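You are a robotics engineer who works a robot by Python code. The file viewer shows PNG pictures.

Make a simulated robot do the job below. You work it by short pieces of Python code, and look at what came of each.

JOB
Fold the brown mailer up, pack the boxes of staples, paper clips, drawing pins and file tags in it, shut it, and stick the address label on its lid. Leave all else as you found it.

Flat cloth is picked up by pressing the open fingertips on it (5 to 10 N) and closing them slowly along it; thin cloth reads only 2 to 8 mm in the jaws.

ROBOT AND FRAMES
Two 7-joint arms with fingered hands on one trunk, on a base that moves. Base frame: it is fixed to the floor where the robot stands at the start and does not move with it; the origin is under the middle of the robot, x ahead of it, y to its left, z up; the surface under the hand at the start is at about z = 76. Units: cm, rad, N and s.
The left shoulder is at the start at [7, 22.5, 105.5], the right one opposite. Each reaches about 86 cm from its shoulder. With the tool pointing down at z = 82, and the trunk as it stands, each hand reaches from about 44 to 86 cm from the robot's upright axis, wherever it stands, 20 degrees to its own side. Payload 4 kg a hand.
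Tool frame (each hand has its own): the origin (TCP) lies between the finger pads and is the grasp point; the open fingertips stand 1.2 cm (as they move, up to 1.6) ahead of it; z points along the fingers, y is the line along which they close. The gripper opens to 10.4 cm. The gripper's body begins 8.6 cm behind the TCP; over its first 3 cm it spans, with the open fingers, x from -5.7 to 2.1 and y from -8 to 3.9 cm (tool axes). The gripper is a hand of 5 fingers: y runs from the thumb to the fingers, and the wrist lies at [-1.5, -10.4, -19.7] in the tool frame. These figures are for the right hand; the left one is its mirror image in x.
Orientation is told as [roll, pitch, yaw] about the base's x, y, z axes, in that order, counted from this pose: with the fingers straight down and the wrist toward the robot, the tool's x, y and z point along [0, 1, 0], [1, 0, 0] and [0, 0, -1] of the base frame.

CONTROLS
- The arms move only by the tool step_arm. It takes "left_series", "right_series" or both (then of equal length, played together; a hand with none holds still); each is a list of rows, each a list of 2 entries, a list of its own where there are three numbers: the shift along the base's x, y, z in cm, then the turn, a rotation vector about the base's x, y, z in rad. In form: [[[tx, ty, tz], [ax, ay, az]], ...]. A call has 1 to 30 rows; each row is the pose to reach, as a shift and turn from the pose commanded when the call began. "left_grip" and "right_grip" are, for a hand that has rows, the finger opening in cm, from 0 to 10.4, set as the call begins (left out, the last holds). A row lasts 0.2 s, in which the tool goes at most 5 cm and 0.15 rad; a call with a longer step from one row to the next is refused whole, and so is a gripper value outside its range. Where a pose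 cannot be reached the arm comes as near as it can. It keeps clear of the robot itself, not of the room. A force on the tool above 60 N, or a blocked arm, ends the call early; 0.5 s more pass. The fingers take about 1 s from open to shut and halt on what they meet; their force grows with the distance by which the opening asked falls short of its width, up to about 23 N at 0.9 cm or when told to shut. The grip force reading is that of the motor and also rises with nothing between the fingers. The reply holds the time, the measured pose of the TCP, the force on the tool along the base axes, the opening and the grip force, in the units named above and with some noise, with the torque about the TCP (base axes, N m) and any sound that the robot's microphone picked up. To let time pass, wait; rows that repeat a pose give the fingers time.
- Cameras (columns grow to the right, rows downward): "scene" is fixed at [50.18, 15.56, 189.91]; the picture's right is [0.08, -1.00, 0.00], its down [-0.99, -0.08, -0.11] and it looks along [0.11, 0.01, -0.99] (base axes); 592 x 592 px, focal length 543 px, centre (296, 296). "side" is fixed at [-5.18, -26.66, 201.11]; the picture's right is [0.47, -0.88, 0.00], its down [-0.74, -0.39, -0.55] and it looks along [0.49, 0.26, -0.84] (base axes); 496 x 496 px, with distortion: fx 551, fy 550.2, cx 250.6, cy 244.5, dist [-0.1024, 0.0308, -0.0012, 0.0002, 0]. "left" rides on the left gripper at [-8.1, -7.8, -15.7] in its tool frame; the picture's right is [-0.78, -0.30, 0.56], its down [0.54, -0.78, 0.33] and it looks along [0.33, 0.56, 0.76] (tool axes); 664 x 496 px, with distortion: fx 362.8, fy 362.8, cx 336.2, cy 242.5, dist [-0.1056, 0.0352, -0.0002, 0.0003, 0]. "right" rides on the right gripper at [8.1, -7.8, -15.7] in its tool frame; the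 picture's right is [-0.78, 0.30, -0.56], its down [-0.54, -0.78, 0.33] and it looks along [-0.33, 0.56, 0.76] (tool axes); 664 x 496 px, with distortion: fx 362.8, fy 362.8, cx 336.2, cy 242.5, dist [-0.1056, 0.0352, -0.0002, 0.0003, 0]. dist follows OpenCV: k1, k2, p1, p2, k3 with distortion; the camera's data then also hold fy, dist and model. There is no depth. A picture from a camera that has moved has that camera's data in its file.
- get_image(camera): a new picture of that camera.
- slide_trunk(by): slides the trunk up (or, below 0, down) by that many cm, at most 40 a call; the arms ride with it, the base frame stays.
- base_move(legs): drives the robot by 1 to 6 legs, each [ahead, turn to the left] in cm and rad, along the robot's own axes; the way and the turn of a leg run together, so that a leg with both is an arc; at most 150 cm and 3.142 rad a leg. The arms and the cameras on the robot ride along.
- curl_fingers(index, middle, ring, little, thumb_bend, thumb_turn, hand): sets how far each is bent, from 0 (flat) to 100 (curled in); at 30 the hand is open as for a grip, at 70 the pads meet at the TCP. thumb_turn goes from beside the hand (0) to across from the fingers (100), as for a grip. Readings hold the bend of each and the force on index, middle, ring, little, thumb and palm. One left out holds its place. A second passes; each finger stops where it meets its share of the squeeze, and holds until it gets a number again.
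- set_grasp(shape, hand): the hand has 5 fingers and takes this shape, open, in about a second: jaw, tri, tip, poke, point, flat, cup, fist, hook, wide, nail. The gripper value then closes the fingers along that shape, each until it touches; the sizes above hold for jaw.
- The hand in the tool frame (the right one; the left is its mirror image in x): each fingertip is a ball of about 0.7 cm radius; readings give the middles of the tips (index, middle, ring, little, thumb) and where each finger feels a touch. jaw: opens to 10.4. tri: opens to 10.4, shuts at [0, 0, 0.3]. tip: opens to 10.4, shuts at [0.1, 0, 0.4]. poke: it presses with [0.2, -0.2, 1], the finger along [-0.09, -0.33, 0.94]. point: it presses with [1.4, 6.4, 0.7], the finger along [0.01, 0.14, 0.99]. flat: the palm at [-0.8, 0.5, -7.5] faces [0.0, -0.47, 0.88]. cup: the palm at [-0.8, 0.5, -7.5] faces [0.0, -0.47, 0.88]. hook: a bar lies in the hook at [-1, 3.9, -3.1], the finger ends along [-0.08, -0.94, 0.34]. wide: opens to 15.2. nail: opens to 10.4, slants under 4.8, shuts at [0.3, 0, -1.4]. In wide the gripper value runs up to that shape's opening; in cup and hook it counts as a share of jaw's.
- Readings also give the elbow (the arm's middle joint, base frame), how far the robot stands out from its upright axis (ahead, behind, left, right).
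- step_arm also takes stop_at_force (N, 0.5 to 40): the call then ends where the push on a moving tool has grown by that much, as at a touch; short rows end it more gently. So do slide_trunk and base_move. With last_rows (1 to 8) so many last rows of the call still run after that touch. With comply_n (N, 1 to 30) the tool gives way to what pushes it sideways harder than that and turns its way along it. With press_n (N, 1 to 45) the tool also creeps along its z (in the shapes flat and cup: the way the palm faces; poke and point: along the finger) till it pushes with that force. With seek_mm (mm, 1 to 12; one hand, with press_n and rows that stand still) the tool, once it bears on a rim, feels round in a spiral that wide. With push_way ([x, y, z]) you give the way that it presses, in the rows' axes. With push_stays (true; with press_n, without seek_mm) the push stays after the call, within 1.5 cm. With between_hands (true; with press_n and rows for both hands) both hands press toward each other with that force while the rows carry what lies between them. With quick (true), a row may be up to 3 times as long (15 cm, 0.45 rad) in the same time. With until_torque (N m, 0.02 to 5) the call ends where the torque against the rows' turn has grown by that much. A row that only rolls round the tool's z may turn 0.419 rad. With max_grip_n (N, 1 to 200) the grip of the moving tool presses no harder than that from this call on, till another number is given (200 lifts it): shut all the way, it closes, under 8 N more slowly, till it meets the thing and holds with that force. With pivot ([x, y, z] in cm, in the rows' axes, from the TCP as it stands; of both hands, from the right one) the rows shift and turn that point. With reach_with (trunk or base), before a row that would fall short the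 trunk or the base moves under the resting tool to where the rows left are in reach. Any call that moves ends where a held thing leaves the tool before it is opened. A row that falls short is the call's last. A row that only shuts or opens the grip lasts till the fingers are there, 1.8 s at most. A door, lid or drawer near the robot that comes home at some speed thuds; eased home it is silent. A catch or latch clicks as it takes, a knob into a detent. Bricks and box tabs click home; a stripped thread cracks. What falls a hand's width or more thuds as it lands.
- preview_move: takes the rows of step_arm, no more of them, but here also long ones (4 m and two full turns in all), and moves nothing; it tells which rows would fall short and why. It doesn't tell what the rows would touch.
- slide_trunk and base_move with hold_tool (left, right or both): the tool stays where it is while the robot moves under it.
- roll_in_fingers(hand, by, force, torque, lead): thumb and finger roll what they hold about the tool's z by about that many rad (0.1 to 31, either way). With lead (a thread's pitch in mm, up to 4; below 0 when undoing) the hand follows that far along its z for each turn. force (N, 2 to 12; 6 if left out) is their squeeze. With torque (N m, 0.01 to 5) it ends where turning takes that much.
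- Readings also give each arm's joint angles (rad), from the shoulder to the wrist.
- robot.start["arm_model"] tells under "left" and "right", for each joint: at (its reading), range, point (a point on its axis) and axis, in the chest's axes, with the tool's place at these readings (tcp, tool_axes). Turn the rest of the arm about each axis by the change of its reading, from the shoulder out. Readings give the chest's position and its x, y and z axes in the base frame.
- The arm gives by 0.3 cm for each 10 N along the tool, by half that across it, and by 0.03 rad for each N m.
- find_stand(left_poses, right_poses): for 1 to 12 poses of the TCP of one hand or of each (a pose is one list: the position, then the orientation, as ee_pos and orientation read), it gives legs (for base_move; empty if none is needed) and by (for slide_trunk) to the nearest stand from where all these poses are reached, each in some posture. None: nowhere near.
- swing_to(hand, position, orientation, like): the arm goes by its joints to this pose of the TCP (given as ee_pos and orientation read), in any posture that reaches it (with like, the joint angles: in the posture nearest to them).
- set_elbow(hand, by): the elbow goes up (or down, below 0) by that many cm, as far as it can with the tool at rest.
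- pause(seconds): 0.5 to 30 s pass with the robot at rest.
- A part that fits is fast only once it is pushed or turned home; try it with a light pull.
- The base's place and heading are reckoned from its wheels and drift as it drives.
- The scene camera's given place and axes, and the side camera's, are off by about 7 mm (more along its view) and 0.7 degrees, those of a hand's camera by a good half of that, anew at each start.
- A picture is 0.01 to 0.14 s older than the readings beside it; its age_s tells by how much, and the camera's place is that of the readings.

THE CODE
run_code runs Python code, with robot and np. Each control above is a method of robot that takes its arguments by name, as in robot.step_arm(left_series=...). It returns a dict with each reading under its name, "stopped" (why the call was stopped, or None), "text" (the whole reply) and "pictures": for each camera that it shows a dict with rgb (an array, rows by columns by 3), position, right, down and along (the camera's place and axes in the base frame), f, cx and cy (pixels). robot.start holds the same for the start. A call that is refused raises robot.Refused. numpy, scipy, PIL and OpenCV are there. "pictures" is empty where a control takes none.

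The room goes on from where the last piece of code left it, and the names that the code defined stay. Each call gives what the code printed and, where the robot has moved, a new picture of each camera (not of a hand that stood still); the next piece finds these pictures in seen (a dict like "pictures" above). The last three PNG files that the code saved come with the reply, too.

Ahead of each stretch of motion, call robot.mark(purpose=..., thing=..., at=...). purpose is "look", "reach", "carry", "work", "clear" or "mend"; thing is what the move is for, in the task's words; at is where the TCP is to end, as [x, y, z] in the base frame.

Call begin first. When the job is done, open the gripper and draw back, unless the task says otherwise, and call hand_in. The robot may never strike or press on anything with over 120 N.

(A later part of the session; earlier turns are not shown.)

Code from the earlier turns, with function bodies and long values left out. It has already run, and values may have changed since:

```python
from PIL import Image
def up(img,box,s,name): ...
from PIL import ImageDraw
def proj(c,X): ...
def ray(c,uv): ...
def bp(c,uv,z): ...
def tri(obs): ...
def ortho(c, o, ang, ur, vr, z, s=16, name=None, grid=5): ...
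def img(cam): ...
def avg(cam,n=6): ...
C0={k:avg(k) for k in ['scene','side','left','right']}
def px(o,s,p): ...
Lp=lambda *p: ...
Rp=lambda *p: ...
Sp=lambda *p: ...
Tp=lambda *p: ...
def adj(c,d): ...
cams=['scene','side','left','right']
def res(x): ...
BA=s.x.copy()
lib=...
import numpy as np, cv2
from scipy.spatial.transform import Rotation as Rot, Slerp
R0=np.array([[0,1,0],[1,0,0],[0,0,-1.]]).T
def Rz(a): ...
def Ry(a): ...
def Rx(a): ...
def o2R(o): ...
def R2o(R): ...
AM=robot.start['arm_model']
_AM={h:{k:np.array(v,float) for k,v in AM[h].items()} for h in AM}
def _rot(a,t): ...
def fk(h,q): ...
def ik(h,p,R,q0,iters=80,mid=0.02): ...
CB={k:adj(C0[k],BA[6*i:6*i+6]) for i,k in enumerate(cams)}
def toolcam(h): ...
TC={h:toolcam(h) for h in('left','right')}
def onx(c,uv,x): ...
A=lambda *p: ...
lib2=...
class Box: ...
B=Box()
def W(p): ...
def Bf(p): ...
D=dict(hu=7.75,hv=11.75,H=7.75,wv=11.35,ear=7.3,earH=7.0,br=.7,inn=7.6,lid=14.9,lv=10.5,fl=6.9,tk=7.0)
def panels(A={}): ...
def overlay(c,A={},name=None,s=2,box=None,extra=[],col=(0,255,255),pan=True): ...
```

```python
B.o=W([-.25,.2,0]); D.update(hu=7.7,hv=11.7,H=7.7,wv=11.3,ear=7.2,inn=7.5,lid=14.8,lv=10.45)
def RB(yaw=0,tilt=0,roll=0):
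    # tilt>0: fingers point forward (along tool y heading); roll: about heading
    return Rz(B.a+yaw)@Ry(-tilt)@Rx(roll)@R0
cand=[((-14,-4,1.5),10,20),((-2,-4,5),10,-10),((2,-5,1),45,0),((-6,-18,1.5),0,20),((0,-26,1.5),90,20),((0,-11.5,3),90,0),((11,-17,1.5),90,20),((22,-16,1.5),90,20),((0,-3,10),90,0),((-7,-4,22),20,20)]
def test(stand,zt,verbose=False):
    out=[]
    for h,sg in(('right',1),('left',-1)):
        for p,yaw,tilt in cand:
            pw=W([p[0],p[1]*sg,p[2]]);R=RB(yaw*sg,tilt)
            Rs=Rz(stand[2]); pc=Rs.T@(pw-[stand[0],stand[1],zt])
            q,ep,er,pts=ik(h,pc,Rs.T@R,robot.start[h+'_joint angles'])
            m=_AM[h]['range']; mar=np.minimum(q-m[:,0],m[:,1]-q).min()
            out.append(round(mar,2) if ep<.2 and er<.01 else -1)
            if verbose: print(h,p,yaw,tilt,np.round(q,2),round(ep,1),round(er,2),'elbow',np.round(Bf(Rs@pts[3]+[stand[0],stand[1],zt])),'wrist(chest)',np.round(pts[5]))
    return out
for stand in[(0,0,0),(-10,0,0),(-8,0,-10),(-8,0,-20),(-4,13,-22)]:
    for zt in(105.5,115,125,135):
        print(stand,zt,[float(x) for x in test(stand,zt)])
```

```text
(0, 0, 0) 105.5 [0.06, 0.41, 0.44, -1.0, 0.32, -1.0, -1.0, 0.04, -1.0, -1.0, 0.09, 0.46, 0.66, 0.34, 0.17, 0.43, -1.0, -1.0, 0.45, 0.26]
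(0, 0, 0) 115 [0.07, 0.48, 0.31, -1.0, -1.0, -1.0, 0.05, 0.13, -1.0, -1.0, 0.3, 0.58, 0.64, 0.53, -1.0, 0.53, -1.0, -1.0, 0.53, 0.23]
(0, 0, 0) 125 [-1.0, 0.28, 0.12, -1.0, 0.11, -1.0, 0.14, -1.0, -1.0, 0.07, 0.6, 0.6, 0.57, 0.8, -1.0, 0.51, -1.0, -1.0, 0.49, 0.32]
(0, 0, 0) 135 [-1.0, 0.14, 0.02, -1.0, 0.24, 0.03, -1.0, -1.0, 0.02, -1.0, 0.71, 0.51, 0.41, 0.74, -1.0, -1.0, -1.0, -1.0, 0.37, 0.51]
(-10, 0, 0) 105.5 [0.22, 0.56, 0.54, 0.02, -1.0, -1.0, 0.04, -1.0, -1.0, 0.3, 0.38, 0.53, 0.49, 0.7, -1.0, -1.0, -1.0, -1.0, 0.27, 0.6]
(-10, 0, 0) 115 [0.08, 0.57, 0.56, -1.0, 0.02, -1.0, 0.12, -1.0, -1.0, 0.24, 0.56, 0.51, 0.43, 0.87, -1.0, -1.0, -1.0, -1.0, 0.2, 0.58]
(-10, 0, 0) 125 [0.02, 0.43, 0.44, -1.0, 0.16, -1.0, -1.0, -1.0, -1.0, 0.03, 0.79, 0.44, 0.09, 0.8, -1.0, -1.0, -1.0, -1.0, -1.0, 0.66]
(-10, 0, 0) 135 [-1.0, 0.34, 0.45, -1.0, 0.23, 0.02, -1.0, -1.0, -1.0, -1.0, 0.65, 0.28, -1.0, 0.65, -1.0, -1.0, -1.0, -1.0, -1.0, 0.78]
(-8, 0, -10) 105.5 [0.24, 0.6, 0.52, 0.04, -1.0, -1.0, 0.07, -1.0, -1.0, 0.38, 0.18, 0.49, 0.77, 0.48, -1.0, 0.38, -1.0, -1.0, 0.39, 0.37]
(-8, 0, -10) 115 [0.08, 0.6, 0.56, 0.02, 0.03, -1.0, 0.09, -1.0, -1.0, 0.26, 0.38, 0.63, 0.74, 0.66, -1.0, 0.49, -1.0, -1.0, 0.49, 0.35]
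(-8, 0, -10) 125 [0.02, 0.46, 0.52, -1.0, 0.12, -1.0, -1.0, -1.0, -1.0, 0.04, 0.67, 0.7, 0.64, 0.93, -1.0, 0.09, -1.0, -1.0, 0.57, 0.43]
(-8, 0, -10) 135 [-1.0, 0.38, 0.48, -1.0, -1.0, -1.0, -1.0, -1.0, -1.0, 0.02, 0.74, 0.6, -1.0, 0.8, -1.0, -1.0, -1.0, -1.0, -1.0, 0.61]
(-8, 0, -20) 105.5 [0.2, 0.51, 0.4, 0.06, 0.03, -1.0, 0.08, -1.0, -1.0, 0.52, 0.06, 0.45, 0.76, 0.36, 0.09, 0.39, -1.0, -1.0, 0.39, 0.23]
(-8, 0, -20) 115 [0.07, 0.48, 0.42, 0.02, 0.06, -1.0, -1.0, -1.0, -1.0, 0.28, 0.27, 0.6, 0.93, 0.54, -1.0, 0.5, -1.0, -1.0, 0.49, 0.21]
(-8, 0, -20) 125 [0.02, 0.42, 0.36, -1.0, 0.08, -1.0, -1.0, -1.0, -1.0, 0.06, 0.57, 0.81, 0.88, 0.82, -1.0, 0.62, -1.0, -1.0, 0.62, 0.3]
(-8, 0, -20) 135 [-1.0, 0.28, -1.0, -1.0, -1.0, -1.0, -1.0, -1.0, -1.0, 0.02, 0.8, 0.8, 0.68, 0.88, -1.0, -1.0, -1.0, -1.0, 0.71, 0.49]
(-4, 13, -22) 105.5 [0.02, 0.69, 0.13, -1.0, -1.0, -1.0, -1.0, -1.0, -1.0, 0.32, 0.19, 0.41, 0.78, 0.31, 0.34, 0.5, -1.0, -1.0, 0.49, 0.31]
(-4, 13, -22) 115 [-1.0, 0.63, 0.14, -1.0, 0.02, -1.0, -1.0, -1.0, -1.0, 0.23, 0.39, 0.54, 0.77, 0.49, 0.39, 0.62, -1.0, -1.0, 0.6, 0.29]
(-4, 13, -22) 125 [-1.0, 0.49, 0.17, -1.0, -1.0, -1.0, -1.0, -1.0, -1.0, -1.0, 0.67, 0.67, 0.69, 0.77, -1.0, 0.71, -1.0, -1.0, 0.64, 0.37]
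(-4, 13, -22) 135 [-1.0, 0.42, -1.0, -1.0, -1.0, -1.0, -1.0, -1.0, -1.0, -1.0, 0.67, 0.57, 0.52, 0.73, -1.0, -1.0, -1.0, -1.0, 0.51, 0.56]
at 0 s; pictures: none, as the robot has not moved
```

```python
QN=np.array([1.124,0.855,-0.377,1.962,1.037,-1.972,0.59])
QR=np.array([1.595,0.611,-1.114,1.963,-2.016+np.pi,-1.81,-1.962+np.pi])
print(fk('right',QR)[:2])
seeds=[QN,QR,np.array([1.2,.5,-.9,1.2,.5,-1.2,.3]),np.array([1.5,1.0,-1.3,1.5,.3,-1.0,0]),np.array([.5,.8,-.5,2.2,.8,-1.3,0.3])]
def best_ik(h,pc,Rc,seeds=seeds):
    best=None
    m=_AM[h]['range']
    for s0 in seeds:
        q,ep,er,pts=ik(h,pc,Rc,s0,iters=50)
        mar=np.minimum(q-m[:,0],m[:,1]-q).min()
        sc=mar if ep<.2 and er<.01 else -(ep/10+er)
        if best is None or sc>best[0]: best=(sc,q,pts)
        if sc>.3: break
    return best
def test(stand,zt,verbose=False,cand=cand):
    out=[]
    for h,sg in(('right',1),('left',-1)):
        for p,yaw,tilt in cand:
            pw=W([p[0],p[1]*sg,p[2]]);R=RB(yaw*sg,tilt)
            Rs=Rz(stand[2]); pc=Rs.T@(pw-[stand[0],stand[1],zt])
            sc,q,pts=best_ik(h,pc,Rs.T@R)
            out.append(round(float(sc),2))
            if verbose: print(h,p,yaw,tilt,np.round(q,2),round(sc,2),'elbow',np.round(Bf(Rs@pts[3]+[stand[0],stand[1],zt])),'wrist(chest)',np.round(pts[5]))
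    return out
for stand in[(0,0,0),(0,0,-15),(-6,0,-15),(0,8,-22)]:
    for zt in(105.5,115,125):
        print(stand,zt,test(stand,zt))
test((0,0,-15),115,True)
```

```text
(array([ 52.08992698, -11.11978987,  -5.02678104]), array([[-3.32700640e-04,  9.99999952e-01,  2.92095744e-04],
       [ 9.99999660e-01,  3.32922755e-04, -7.60678643e-04],
       [-7.60745784e-04,  2.91842567e-04, -9.99999713e-01]]))
(0, 0, 0) 105.5 [0.06, 0.38, 0.44, -0.32, 0.62, 0.52, 0.69, 0.55, 0.56, -0.05, 0.09, 0.46, 0.66, 0.34, 0.29, 0.43, -0.46, -1.39, 0.45, 0.26]
(0, 0, 0) 115 [0.28, 0.48, 0.58, 0.15, 0.73, 0.64, 0.77, 0.42, 0.64, -0.13, 0.3, 0.58, 0.64, 0.53, -0.16, 0.53, -0.7, -1.6, 0.53, 0.23]
(0, 0, 0) 125 [0.56, 0.49, 0.81, 0.47, 0.81, 0.85, 0.81, -0.37, 0.79, 0.07, 0.6, 0.6, 0.57, 0.8, -0.53, 0.51, -1.04, -1.92, 0.49, 0.32]
(0, 0, -15) 105.5 [0.21, 0.46, 0.66, 0.08, 0.62, 0.61, 0.63, -0.13, 0.58, 0.19, -0.29, 0.38, 0.71, 0.16, 0.39, 0.44, 0.25, -0.88, 0.44, 0.05]
(0, 0, -15) 115 [0.36, 0.35, 0.78, 0.29, 0.7, 0.74, 0.71, -0.38, 0.69, 0.16, 0.16, 0.51, 0.84, 0.36, 0.42, 0.55, -0.23, -1.1, 0.54, 0.02]
(0, 0, -15) 125 [0.68, 0.55, 0.72, 0.59, 0.76, 0.85, 0.54, -0.77, 0.72, 0.25, 0.48, 0.72, 0.88, 0.65, -0.14, 0.67, -0.51, -1.24, 0.66, 0.12]
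(-6, 0, -15) 105.5 [0.32, 0.33, 0.7, 0.26, 0.6, 0.61, 0.61, -0.64, 0.59, 0.38, 0.07, 0.45, 0.75, 0.35, 0.17, 0.4, -0.52, -1.19, 0.4, 0.24]
(-6, 0, -15) 115 [0.45, 0.45, 0.67, 0.45, 0.67, 0.74, 0.47, -0.89, 0.63, 0.36, 0.28, 0.59, 0.88, 0.53, -0.24, 0.51, -0.74, -1.57, 0.5, 0.21]
(-6, 0, -15) 125 [0.61, 0.53, 0.6, 0.73, 0.73, 0.71, -0.31, -1.14, 0.59, 0.44, 0.58, 0.79, 0.8, 0.81, -0.59, 0.63, -1.08, -1.75, 0.62, 0.3]
(0, 8, -22) 105.5 [0.14, 0.33, 0.72, 0.15, 0.45, 0.55, 0.49, -0.64, 0.54, 0.2, -0.06, 0.35, 0.73, 0.13, 0.34, 0.5, 0.38, -0.66, 0.49, 0.1]
(0, 8, -22) 115 [0.34, 0.45, 0.77, 0.35, 0.52, 0.67, 0.36, -0.87, 0.64, 0.17, 0.22, 0.48, 0.86, 0.33, 0.39, 0.62, -0.08, -0.86, 0.59, 0.07]
(0, 8, -22) 125 [0.63, 0.65, 0.71, 0.64, 0.57, 0.78, -0.38, -1.04, 0.68, 0.26, 0.53, 0.68, 0.84, 0.62, 0.43, 0.75, -0.49, -1.33, 0.72, 0.17]
right (-14, -4, 1.5) 10 20 [ 0.34  0.29 -1.4   2.11 -0.59 -1.65  1.27] 0.36 elbow [-29. -39.   9.] wrist(chest) [ 20.   0. -23.]
right (-2, -4, 5) 10 -10 [ 0.88  0.27 -1.2   1.79  0.49 -1.66  1.18] 0.35 elbow [-14. -36.  20.] wrist(chest) [ 42.  -1. -13.]
right (2, -5, 1) 45 0 [ 0.68  0.38 -0.99  1.71  0.55 -1.16  0.36] 0.78 elbow [-19. -40.  16.] wrist(chest) [ 45.  -8. -19.]
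right (-6, -18, 1.5) 0 20 [-0.06  0.41 -0.72  2.22 -0.54 -1.3   0.97] 0.29 elbow [-39. -44.   9.] wrist(chest) [ 26. -12. -23.]
right (0, -26, 1.5) 90 20 [ 0.33  0.71 -0.35  1.53  1.71 -1.31 -1.32] 0.7 elbow [-28. -52.  16.] wrist(chest) [ 47. -38. -23.]
right (0, -11.5, 3) 90 0 [ 0.7   0.51 -0.84  1.64  1.25 -1.27 -0.7 ] 0.74 elbow [-19. -45.  18.] wrist(chest) [ 50. -17. -17.]
right (11, -17, 1.5) 90 20 [ 0.74  0.42 -0.55  1.02  1.63 -1.3  -1.39] 0.71 elbow [-17. -42.  18.] wrist(chest) [ 59. -30. -23.]
right (22, -16, 1.5) 90 20 [ 1.2   0.13 -0.95  0.05  2.02 -1.34 -1.85] -0.38 elbow [ -9. -31.  29.] wrist(chest) [ 67. -30. -22.]
right (0, -3, 10) 90 0 [ 0.91  0.35 -0.94  1.61  1.23 -1.32 -0.48] 0.69 elbow [-14. -39.  21.] wrist(chest) [ 51.  -9. -10.]
right (-7, -4, 22) 20 20 [ 1.47  0.38 -1.59  2.35  0.48 -1.73  1.65] 0.16 elbow [ -8. -39.  36.] wrist(chest) [28. -4. -3.]
left (-14, -4, 1.5) 10 20 [-0.21  0.6  -0.66  2.35 -0.28 -0.96  0.72] 0.16 elbow [-53.  29.  12.] wrist(chest) [ 23.  17. -23.]
left (-2, -4, 5) 10 -10 [ 0.76  0.54 -0.99  1.91  0.62 -1.49  0.74] 0.51 elbow [-28.  30.  19.] wrist(chest) [ 44.  12. -13.]
left (2, -5, 1) 45 0 [ 0.63  0.55 -0.81  1.67  0.92 -1.1  -0.18] 0.84 elbow [-30.  30.  17.] wrist(chest) [ 49.  19. -19.]
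left (-6, -18, 1.5) 0 20 [-0.09  0.81 -0.43  2.16  0.01 -0.83  0.81] 0.36 elbow [-49.  35.  16.] wrist(chest) [ 31.  27. -23.]
left (0, -26, 1.5) 90 20 [ 0.93  0.72 -0.99  0.74  2.13 -1.59 -1.89] 0.42 elbow [-27.  35.  25.] wrist(chest) [ 58.  47. -23.]
left (0, -11.5, 3) 90 0 [ 0.76  0.58 -0.75  1.4   1.48 -1.46 -1.2 ] 0.55 elbow [-28.  32.  20.] wrist(chest) [ 56.  26. -17.]
left (11, -17, 1.5) 90 20 [ 1.19  0.23 -0.88  0.05  1.87 -1.63 -2.03] -0.23 elbow [-17.  22.  29.] wrist(chest) [ 66.  36. -22.]
left (22, -16, 1.5) 90 20 [ 1.24  0.16 -0.74  0.05  1.71 -1.53 -1.98] -1.1 elbow [-15.  20.  30.] wrist(chest) [ 67.  32. -19.]
left (0, -3, 10) 90 0 [ 0.9   0.49 -0.84  1.54  1.47 -1.47 -0.91] 0.54 elbow [-24.  29.  22.] wrist(chest) [ 54.  18. -10.]
left (-7, -4, 22) 20 20 [ 1.17  0.97 -1.25  2.49  0.56 -1.2   1.09] 0.02 elbow [-31.  40.  32.] wrist(chest) [31. 18. -3.]
at 0 s; pictures: none, as the robot has not moved
```

```python
lib3=r'''
S=dict(robot.start); CMD={}
def pose(h): return np.array(S[h+'_ee_pos'],float), o2R(S[h+'_orientation'])
for h in('left','right'): CMD[h]=pose(h)
def upd(r,resync=()):
    S.update({k:v for k,v in r.items() if k!='pictures'})
    for h in('left','right'):
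        for k in(h+'_touch',): pass
    for h in resync: CMD[h]=pose(h)
    return r
def tips(h):
    p,R=pose(h); return p+np.array(S[h+'_fingertips'])@R.T
def show(hs=('left','right'),r=None):
    for h in hs:
        p,R=pose(h); o=Rot.from_matrix(Rz(-B.a)@R@R0.T).as_euler('xyz',degrees=True)
        print(h,'box',np.round(Bf(p),2),'rpy',np.round(o,1),'err',np.round((p-CMD[h][0])@Rz(B.a),2),'F(box)',np.round(np.array(S[h+'_ft_force'])@Rz(B.a),1),'w',S[h+'_width'],'ff',S[h+'_finger forces'],'q',np.round(S[h+'_joint angles'],2))
    print('t',S['time_s'],'stopped:',S['stopped'])
def extra_text(r):
    known=('time_s','left_ee_pos','left_orientation','left_ft_force','left_wrist_torque','left_width','left_grip_force','left_shape','left_bend','left_finger forces','left_fingertips','left_joint angles','left_elbow','trunk travel','robot x','stands out','chest ')
    known=known+tuple(k.replace('left','right') for k in known)
    return [l for l in r['text'].split('\n') if not l.startswith(known)]
def dense(start,wps,smooth=True):
    P=[start]+list(wps); pts=[P[0]]
    for a,b in zip(P[:-1],P[1:]):
        rv=Rot.from_matrix(b[1]@a[1].T).as_rotvec(); n=int(max(np.linalg.norm(b[0]-a[0])/.1,np.linalg.norm(rv)/.004,1))+1
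        for t in np.arange(1,n+1)/n: pts.append((a[0]+(b[0]-a[0])*t,Rot.from_rotvec(rv*t).as_matrix()@a[1]))
    return pts
def cost(pts,v,w):
    c=[0]
    for a,b in zip(pts[:-1],pts[1:]):
        an=np.arccos(np.clip((np.trace(b[1]@a[1].T)-1)/2,-1,1))
        c.append(c[-1]+max(np.linalg.norm(b[0]-a[0])/v,an/w,1e-9))
    return np.array(c)
def sample(pts,c,n,ease=True):
    t=np.arange(1,n+1)/n
    if ease and n>=5: t=.65*t+.35*(1-np.cos(np.pi*t))/2
    idx=np.clip(np.searchsorted(c,t*c[-1]-1e-9),0,len(pts)-1); return [pts[i] for i in idx]
def plan(paths,v=3.5,w=.11,ease=True,nmin=1):
    dd={h:dense(CMD[h],wp) for h,wp in paths.items()}; cc={h:cost(dd[h],v,w) for h in dd}
    n=max(nmin,max(int(np.ceil(cc[h][-1])) for h in cc))
    return {h:sample(dd[h],cc[h],n,ease) for h in dd}
def rows(h,seq):
    p0,Rc=CMD[h]; return [[[float(x) for x in p-p0],[float(x) for x in Rot.from_matrix(R@Rc.T).as_rotvec()]] for p,R in seq]
def run(seqs,grips={},quiet=False,**kw):
    n=len(next(iter(seqs.values()))); r=None
    k=int(np.ceil(n/30)); m=int(np.ceil(n/k))
    for i in range(0,n,m):
        a={h+'_series':rows(h,s[i:i+m]) for h,s in seqs.items()}
        if i==0: a.update({h+'_grip':g for h,g in grips.items()})
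        r=upd(robot.step_arm(**a,**kw)); ex=extra_text(r)
        if ex and not quiet: print('  >',ex)
        for h,s in seqs.items():
            tgt=s[i:i+m][-1]; p,R=pose(h)
            bad=np.linalg.norm(p-tgt[0])>.8 or np.linalg.norm(Rot.from_matrix(R@tgt[1].T).as_rotvec())>.05
            CMD[h]=(p,R) if (r['stopped'] or bad or 'press_n' in kw or 'comply_n' in kw) else tgt
            if bad and not r['stopped'] and 'press_n' not in kw: print('  !! off target',h,np.round(p-tgt[0],1)); r['off']=True
        if r['stopped'] or r.get('off'): break
    return r
def go(left=None,right=None,v=3.5,w=.11,lg=None,rg=None,ease=True,nmin=1,hold=0,**kw):
    paths={h:p for h,p in(('left',left),('right',right)) if p is not None}
    grips={h:g for h,g in(('left',lg),('right',rg)) if g is not None}
    s=plan(paths,v,w,ease,nmin)
    for h in s: s[h]=s[h]+[s[h][-1]]*hold
    return run(s,grips,**kw)
def prev(left=None,right=None):
    paths={h:p for h,p in(('left',left),('right',right)) if p is not None}
    s=plan(paths,4.5,.14,False)
    n=len(next(iter(s.values())))
    if n>30: s={h:[x[int(i)] for i in np.linspace(0,n-1,30)] for h,x in s.items()}
    r=robot.preview_move(**{h+'_series':rows(h,x) for h,x in s.items()}); print('preview:',r['text'][:700]); return r
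def chest():
    return np.array(S['chest position'],float),np.array(S['chest axes'],float).T
def mark(purpose,thing,at): robot.mark(purpose=purpose,thing=thing,at=[round(float(x),1) for x in at])
'''
exec(lib3)
stand=(0.12,0,-15);zt=117.5
pw=W([-15,-4,13]);R=RB(10,15);Rs=Rz(stand[2])
sc,q,pts=best_ik('right',Rs.T@(pw-[0,0,zt]),Rs.T@R);print(sc,np.round(q,2),np.round(pts[3]))
q,_,_,pts=ik('right',Rs.T@(pw-[0,0,zt]),Rs.T@R,[1.0,.6,-1.2,2.2,.1,-1.7,1.2]);print(np.round(q,2),np.round(pts[3]))
q0=np.array(S['right_joint angles'])
for t in np.linspace(0,1,11):
    p,RR,pts,_=fk('right',q0+(q-q0)*t); print(round(t,1),np.round(p+[0,0,zt]),'wrist',np.round(pts[5]+[0,0,zt]),'cam',np.round(p+RR@[8.1,-7.8,-15.7]+[0,0,zt]))
```

```text
0.19622254140155326 [ 0.19  0.06 -1.13  2.31 -0.61 -1.81  0.8 ] [ 14. -23. -32.]
[ 0.3   0.11 -1.2   2.31 -0.53 -1.88  0.92] [ 17. -24. -31.]
0.0 [ 52. -11. 112.] wrist [ 42. -13. 132.] cam [ 44.  -3. 128.]
0.1 [ 48.   1. 109.] wrist [ 42. -11. 127.] cam [ 43.   0. 128.]
0.2 [ 42.  10. 110.] wrist [ 41.  -9. 123.] cam [ 43.   1. 127.]
0.3 [ 37.  15. 115.] wrist [ 40.  -7. 119.] cam [ 45.   0. 125.]
0.4 [ 35.  16. 121.] wrist [ 38.  -5. 115.] cam [ 46.   0. 119.]
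0.5 [ 38.  15. 124.] wrist [ 35.  -4. 112.] cam [ 45.   1. 112.]
0.6 [ 43.  12. 123.] wrist [ 32.  -3. 109.] cam [ 41.   3. 106.]
0.7 [ 47.   9. 116.] wrist [ 30.  -2. 107.] cam [ 35.   6. 102.]
0.8 [ 48.   6. 107.] wrist [ 27.  -1. 106.] cam [ 30.   8. 101.]
0.9 [44.  4. 97.] wrist [ 24.  -0. 105.] cam [ 26.  10. 101.]
1.0 [36.  3. 88.] wrist [ 21.   0. 105.] cam [ 24.  10. 102.]
at 0 s; pictures: none, as the robot has not moved
```

```python
mark('reach','brown mailer',W([-15,-4,13]))
r=upd(robot.slide_trunk(by=11),('left','right')); print(extra_text(r))
r=upd(robot.base_move(legs=[[-5,-0.26]]),('left','right')); print(r['text'])
show()
```

```text
[]
time_s: 3.7
left_ee_pos: [52.75, 16.91, 112.87]
left_orientation: [0.0, -0.001, -0.262]
left_ft_force: [-0.1, -0.8, 0.4]
left_wrist_torque: [0.0, -0.01, 0.0]
left_width: 10.37
left_grip_force: 0.1
left_shape: jaw
left_bend: [30.0, 30.0, 30.0, 30.0, 30.0, 97.0]
left_finger forces: [0.0, 0.0, 0.1, 0.0, 0.0, 0.2]
left_fingertips: [[-0.55, 5.8, 0.29], [1.13, 5.87, 0.35], [2.84, 6.0, 0.01], [4.24, 5.7, -1.82], [0.05, -5.92, 0.19]]
left_joint angles: [1.126, 0.853, -0.377, 1.962, 1.037, -1.974, 0.59]
left_elbow: [33.95, 38.81, 108.7]
right_ee_pos: [42.53, -23.63, 111.42]
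right_orientation: [0.001, -0.001, -0.262]
right_ft_force: [-0.3, 0.2, 0.3]
right_wrist_torque: [0.02, 0.01, 0.02]
right_width: 10.38
right_grip_force: 0.0
right_shape: jaw
right_bend: [30.0, 30.0, 30.0, 30.0, 30.0, 97.0]
right_finger forces: [0.0, 0.0, 0.0, 0.0, 0.0, 0.1]
right_fingertips: [[0.58, 5.84, 0.31], [-1.09, 5.87, 0.46], [-2.77, 5.9, 0.03], [-4.37, 5.67, -1.82], [-0.06, -5.88, 0.17]]
right_joint angles: [1.597, 0.613, -1.115, 1.963, -2.014, 1.808, -1.96]
right_elbow: [18.5, -47.14, 117.99]
trunk travel left (down, up): [-66.0, 28.0]
robot x, y, heading: [-5.04, 0.73, -0.26]
stands out: [59.7, 27.0, 54.9, 47.5]
chest position: [-4.97, 0.6, 116.53]
chest axes: [[0.9657, -0.2596, 0.0005], [0.2596, 0.9657, 0.0005], [-0.0007, -0.0004, 1.0]]
left box [-7.83 24.49 37.42] rpy [ 0.  -0.1  7.2] err [0. 0. 0.] F(box) [ 0.2 -0.8  0.4] w 10.37 ff [0.0, 0.0, 0.1, 0.0, 0.0, 0.2] q [ 1.13  0.85 -0.38  1.96  1.04 -1.97  0.59]
right box [ -1.97 -16.91  35.97] rpy [ 0.1 -0.1  7.2] err [0. 0. 0.] F(box) [-0.4  0.1  0.3] w 10.38 ff [0.0, 0.0, 0.0, 0.0, 0.0, 0.1] q [ 1.6   0.61 -1.12  1.96 -2.01  1.81 -1.96]
t 3.7 stopped: None
at 4 s; pictures: scene, right, left, side
```

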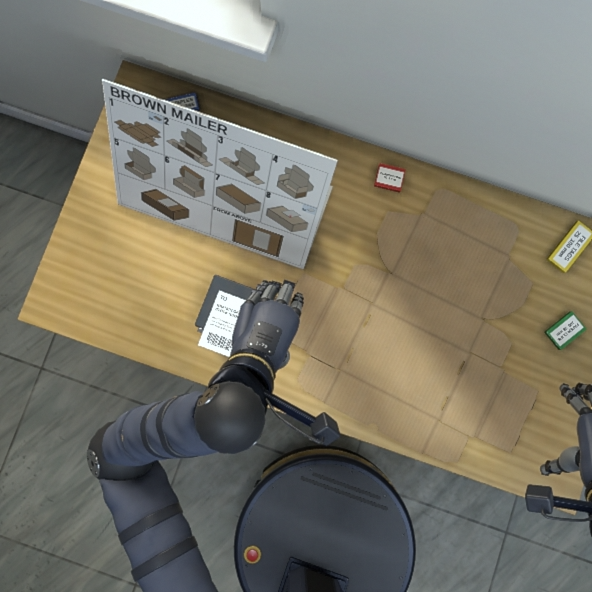

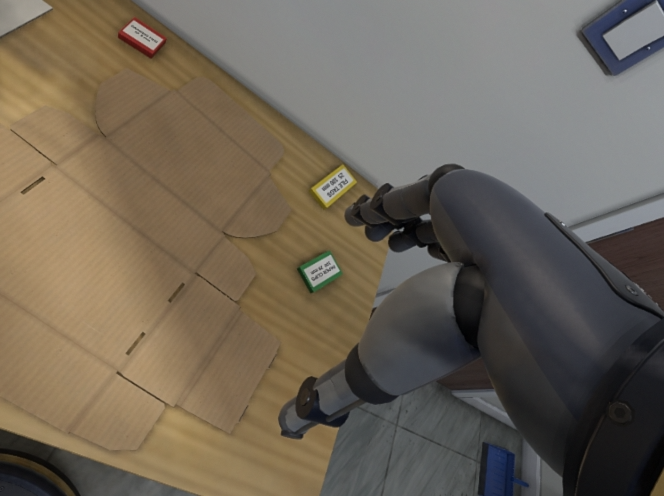

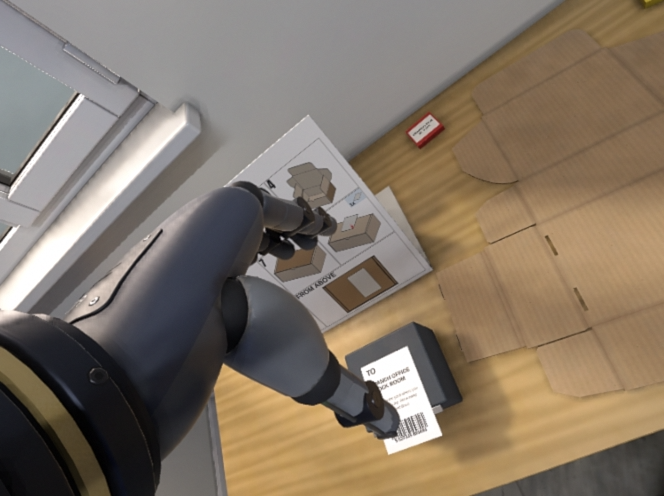

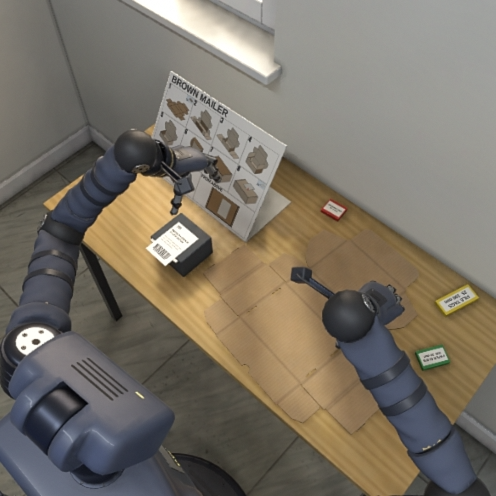

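```python
C1={k:avg(k) for k in cams}; S1=dict(S)
pw=W([-16,-5,11]);R=RB(15,15)
cp,cR=chest()
q,ep,er,pts=ik('right',cR.T@(pw-cp),cR.T@R,[.7,.5,-1.2,2.2,-.2,-1.6,1.1]);print(np.round(q,2),ep,er,np.round(pts[3]),np.round(pts[5]))
mark('reach','brown mailer front wall',pw)
r=upd(robot.set_grasp(shape='nail',hand='right')); print(extra_text(r),S['right_fingertips'],S['right_width'],S['right_bend'])
r=upd(robot.swing_to(hand='right',position=pw.tolist(),orientation=R2o(R).tolist(),like=q.tolist()),('right',)); print(extra_text(r))
show(); print(S['right_elbow'])
```

```text
[ 0.49  0.24 -1.22  2.26 -0.28 -1.78  1.04] 0.006618278209029637 0.00017464057382936388 [ 23. -28. -28.] [ 25.  -1. -14.]
[] [[0.09, 5.77, 0.31], [-0.88, -0.29, -4.39], [-2.48, -0.7, -5.35], [-3.76, -0.8, -5.57], [-0.06, -5.88, 0.17]] 10.3 [31.0, 90.0, 94.0, 92.0, 30.0, 97.0]
[]
left box [-7.77 24.69 37.44] rpy [-0.   0.1  7.2] err [0.06 0.21 0.02] F(box) [-0.1 -0.1  0.7] w 10.37 ff [0.0, 0.1, 0.0, 0.0, 0.1, 0.0] q [ 1.13  0.85 -0.38  1.96  1.04 -1.97  0.59]
right box [-16.05  -5.04  11.01] rpy [ -0.  -15.   15.1] err [0. 0. 0.] F(box) [-0.9 -0.5  0. ] w 10.36 ff [0.0, 0.0, 0.1, 0.0, 0.1, 0.0] q [ 0.55  0.26 -1.27  2.26 -0.24 -1.8   1.11]
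t 9.7 stopped: None
[11.07, -33.59, 88.9]
at 10 s; pictures: scene, right, side
```

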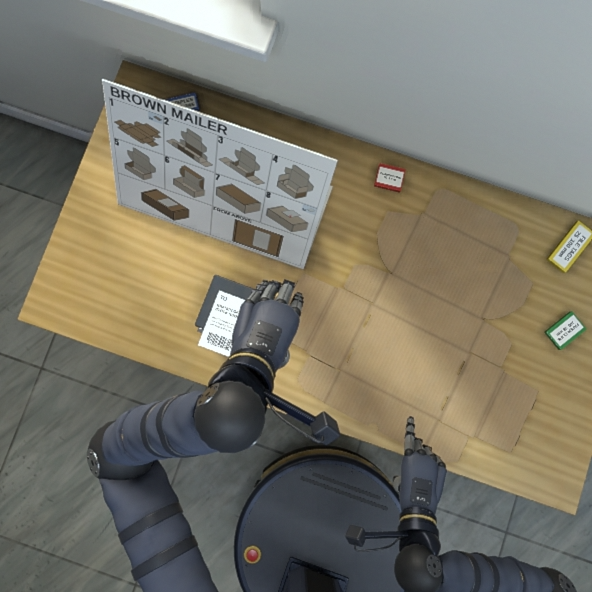

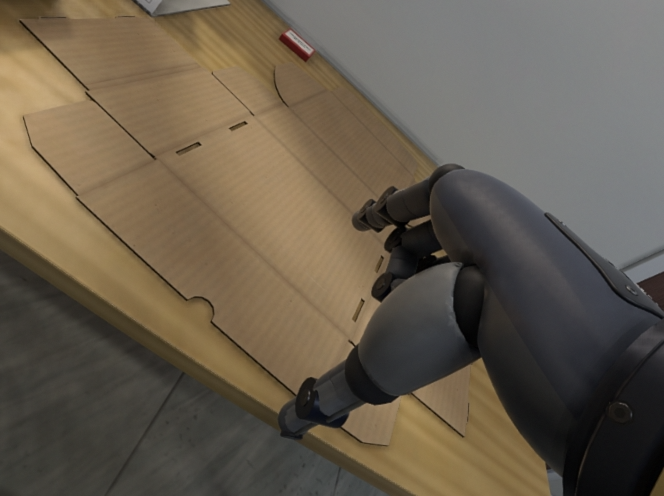

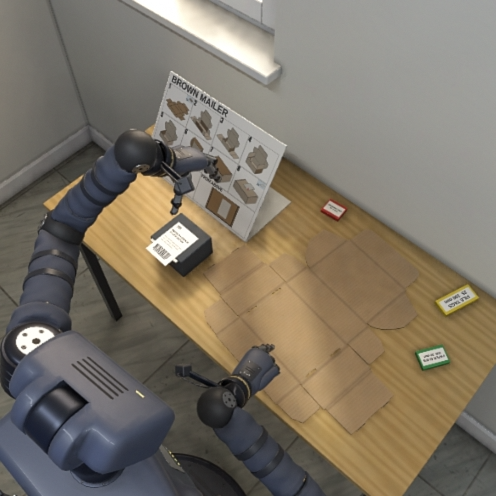

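```python
C2={'right':avg('right')}; S2=dict(S)
mark('reach','brown mailer base',W([2,5,1]))
r=upd(robot.set_grasp(shape='poke',hand='left')); print(extra_text(r),S['left_fingertips'],S['left_width'],S['left_bend'])
Lw=[(W([0,10,16]),RB(-45,0)),(W([2,5,3.5]),RB(-65,0))]
Rw=[(W([-15,-4,4.5]),RB(12,18))]
prev(left=Lw,right=Rw)
```

```text
[] [[-0.23, 0.54, 0.51], [0.99, -0.46, -4.07], [2.48, -0.55, -5.17], [3.75, -0.78, -5.56], [-1.21, 0.07, -3.65]] 0.03 [66.0, 90.0, 93.0, 92.0, 100.0, 91.0]
preview: every row is in reach
left fingertips at the last pose, as now bent (base frame): [[54.4, -5.4, 78.4], [55.4, -4.4, 83.0], [57.0, -4.0, 84.1], [58.3, -3.7, 84.5], [53.4, -5.0, 82.6]]
right fingertips at the last pose, as now bent (base frame): [[40.9, -7.6, 81.5], [33.5, -7.3, 84.3], [32.5, -8.8, 84.9], [32.0, -9.9, 85.6], [29.8, -5.7, 77.9]]
at 11 s; pictures: scene, left, side
```

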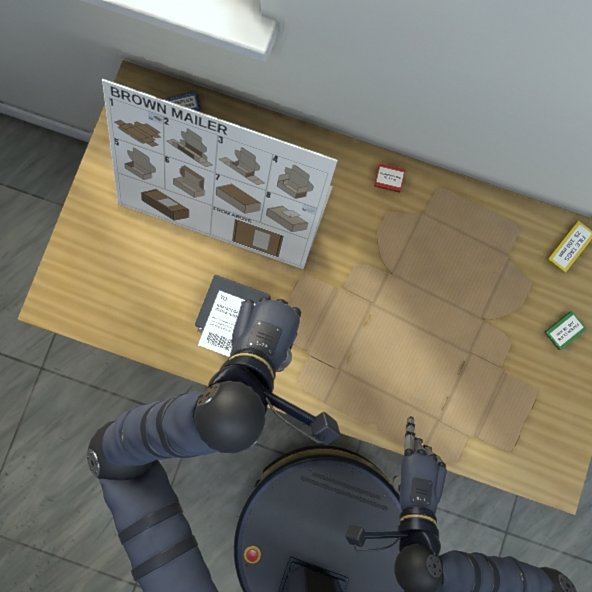

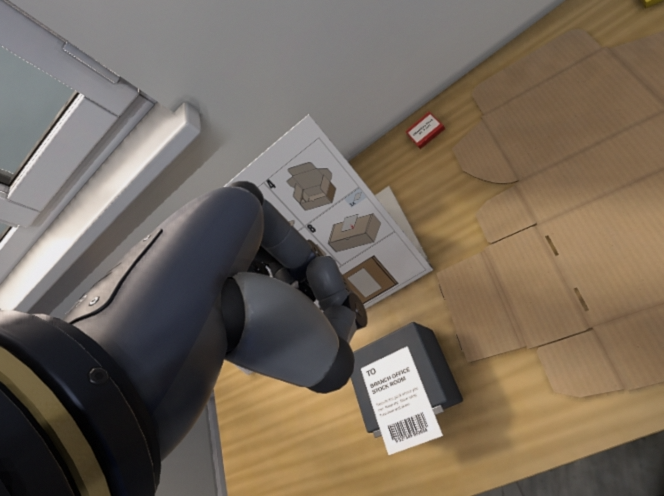

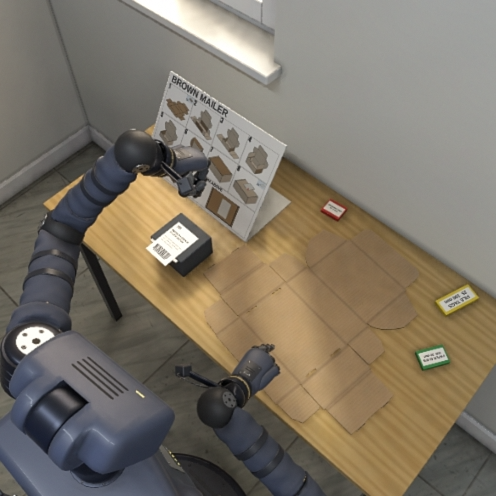

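```python
r=go(left=Lw,right=Rw,rg=4.4)
show(); print(S['right_fingertips'],S['right_bend'])
C3={k:avg(k) for k in('left','right')}; S3=dict(S)
up(C3['right']['rgb'],(270,200,470,400),6,'a.png')
```

```text
> ["left joints allow a turn about the tool's z of: [1.222, -2.793]", "right joints allow a turn about the tool's z of: [0.873, -4.887]"]
left box [2.   5.27 3.11] rpy [ -0.2   0.3 -64.9] err [ 0.    0.27 -0.39] F(box) [-0.1  0.3  1.1] w 0.03 ff [0.0, 0.0, 0.1, 0.0, 0.0, 0.0] q [ 0.8   0.45 -0.81  1.31  1.26 -1.2  -0.77]
right box [-14.96  -3.93   4.46] rpy [ -0.1 -18.1  12.2] err [ 0.04  0.07 -0.04] F(box) [ 0.7 -0.8  1.1] w 4.34 ff [0.0, 0.0, 0.1, 0.0, 0.1, 0.1] q [ 0.48  0.27 -1.36  2.08 -0.4  -1.62  1.24]
t 14.6 stopped: None
[[0.04, 2.85, -1.37], [-0.92, -0.28, -4.68], [-2.46, -0.77, -5.61], [-3.55, -0.8, -6.11], [0.16, -2.99, -1.57]] [62.0, 93.0, 95.0, 96.0, 40.0, 100.0]
at 15 s; pictures: scene, right, left, side, a.png
```

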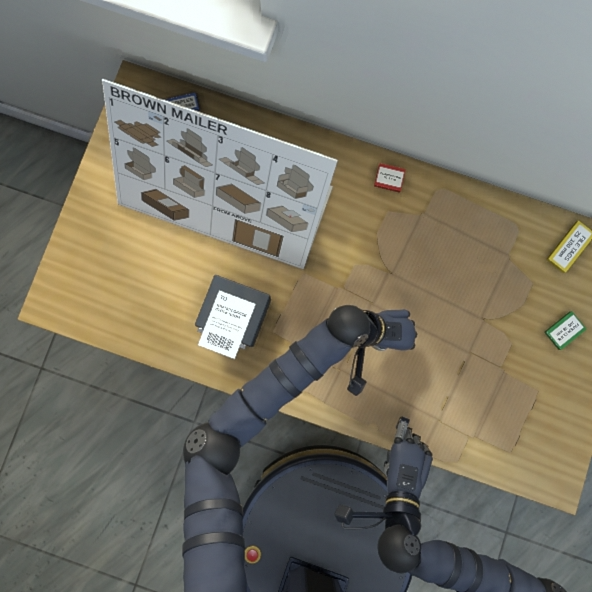

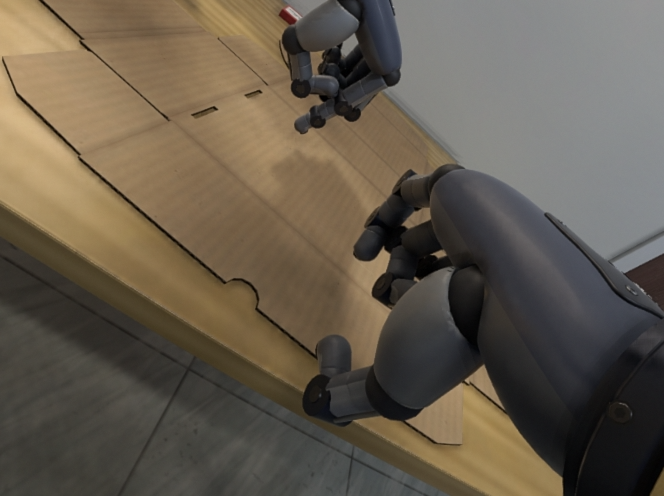

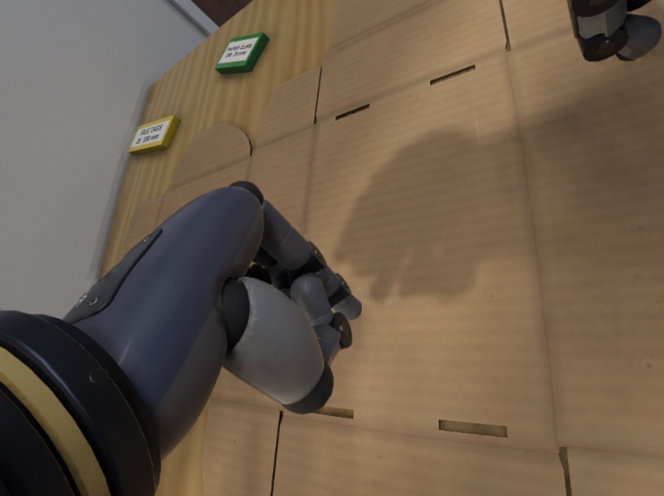

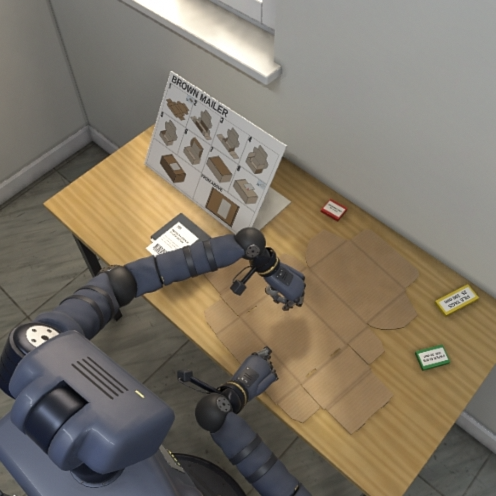

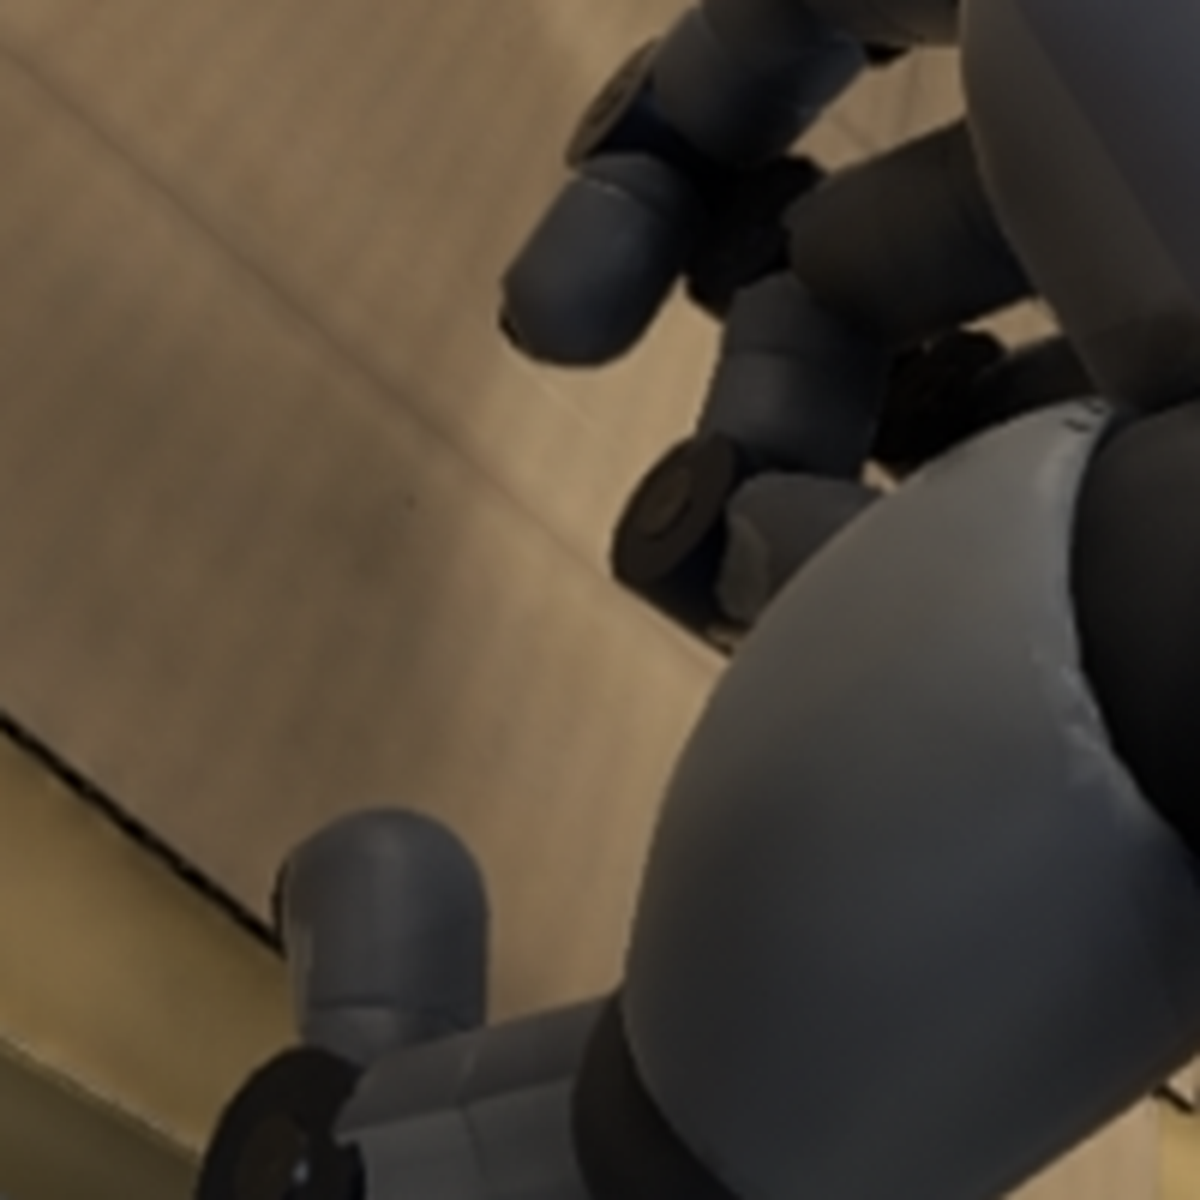

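```python
CMD['left']=pose('left')
p,R=CMD['left']
mark('work','brown mailer base',p+[0,0,-2])
seq=[(p+np.array([0,0,-d]),R) for d in np.r_[.5,.9,np.arange(1.2,3.3,.2)]]
r=run({'left':seq},stop_at_force=2.0)
show(('left',)); print(tips('left')[0], S['left_fingertips'][0])
p,R=CMD['left']
r=run({'left':[(p,R)]*4},press_n=7,push_way=[0,0,-1],push_stays=True)
show(('left',)); print(tips('left')[0], S['left_fingertips'][0])
```

```text
> ['left_touch: [[-0.46, 0.27, 1.06], -, -, -, -]', "left joints allow a turn about the tool's z of: [1.047, -2.793]", "stopped in row 7 (left hand): the force on the tool changed by as much as was asked; the commanded pose now lies on the row's line, as far along as the tool got"]
left box [1.97 4.97 1.93] rpy [ -0.2   0.3 -64.9] err [0. 0. 0.] F(box) [0.3 0.3 1. ] w 0.03 ff [1.1, 0.0, 0.0, 0.0, 0.1, 0.0] q [ 0.79  0.44 -0.81  1.28  1.25 -1.18 -0.79]
t 16.6 stopped: stopped in row 7 (left hand): the force on the tool changed by as much as was asked; the commanded pose now lies on the row's line, as far along as the tool got
[54.29612924 -5.00624097 77.05978544] [-0.16, 0.14, 0.32]
  > ['left_mean force: [0.05, -0.98, 4.64]', 'left_still pressing with: 7', 'left_touch: [[-0.5, 0.36, 1.12], -, -, -, -]', 'right_mean force: [0.08, -0.04, -0.32]', "left joints allow a turn about the tool's z of: [1.047, -2.967]"]
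left box [2.06 4.91 1.95] rpy [ -0.2  -0.1 -64.9] err [0. 0. 0.] F(box) [ 1.  -1.3  6.9] w 0.03 ff [6.3, 0.1, 0.0, 0.0, 0.1, 0.0] q [ 0.79  0.44 -0.81  1.28  1.25 -1.18 -0.79]
t 17.5 stopped: None
[54.28794031 -4.93160913 77.11060188] [-0.22, -0.03, 0.29]
at 18 s; pictures: scene, left, side
```

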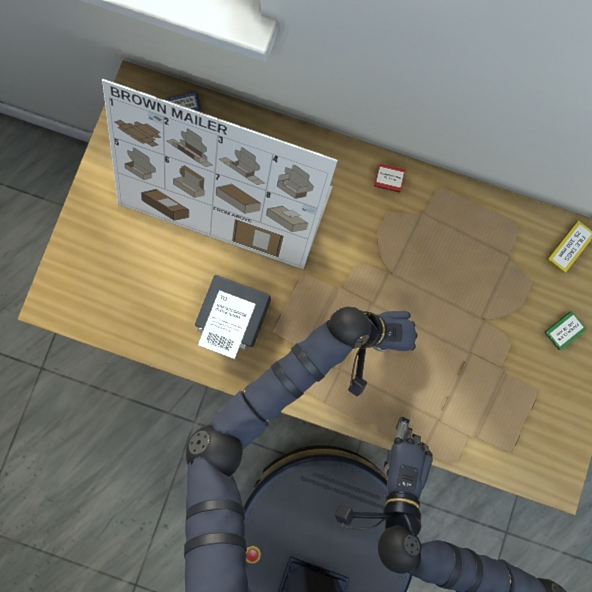

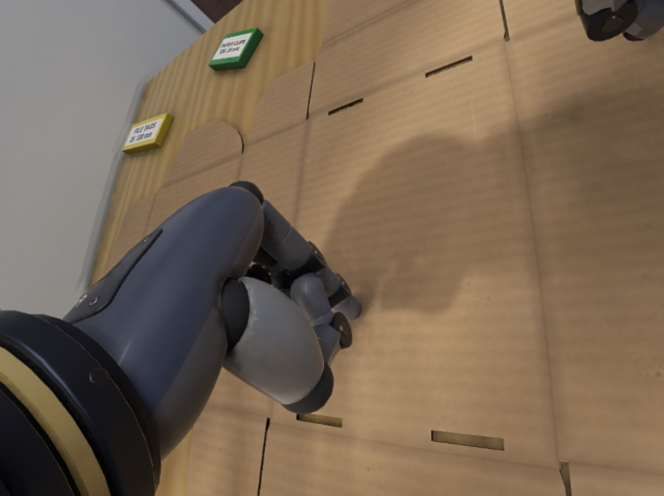

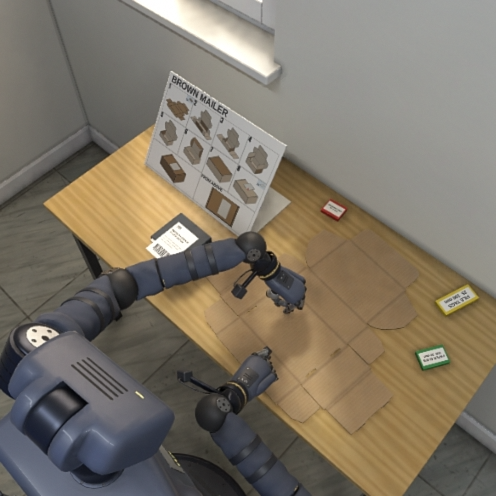

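```python
C4={'left':avg('left')}
ZB=76.28
B.o[2]=ZB
def toolR(c,h):
    s=1 if h=='right' else -1
    # tool axes from the camera's given axes
    A=np.array([TC[h]['right'],TC[h]['down'],TC[h]['along']]).T
    return np.array([c['right'],c['down'],c['along']]).T@A.T
def corr(c,k,d):
    if k in('scene','side'): return adj(c,d)
    R=toolR(c,k); return adj(c,np.r_[R@d[:3],R@d[3:]])
IM=[('scene',C1['scene'],1),('side',C1['side'],1),('right',C0['right'],0),('left',C0['left'],0),('right',C1['right'],1),('left',C1['left'],1),('right',C2['right'],1),('right',C3['right'],1),('left',C3['left'],1),('left',C4['left'],1)]
ims=[]
for k,c,_ in IM[2:]:
    ims.append(ortho(c,B.o,np.radians(B.a),(-19,19),(-22,22),ZB,11,grid=5))
Wd,Ht=ims[0].size
M=Image.new('RGB',(Wd*3,Ht*3))
for i,im in enumerate(ims): M.paste(im,((i%3)*Wd,(i//3)*Ht))
M.paste(ortho(C1['scene'],B.o,np.radians(B.a),(-19,19),(-22,22),ZB,11,grid=5),(2*Wd,2*Ht))
M.save('a.png')
```

```text
at 18 s; pictures: a.png
```

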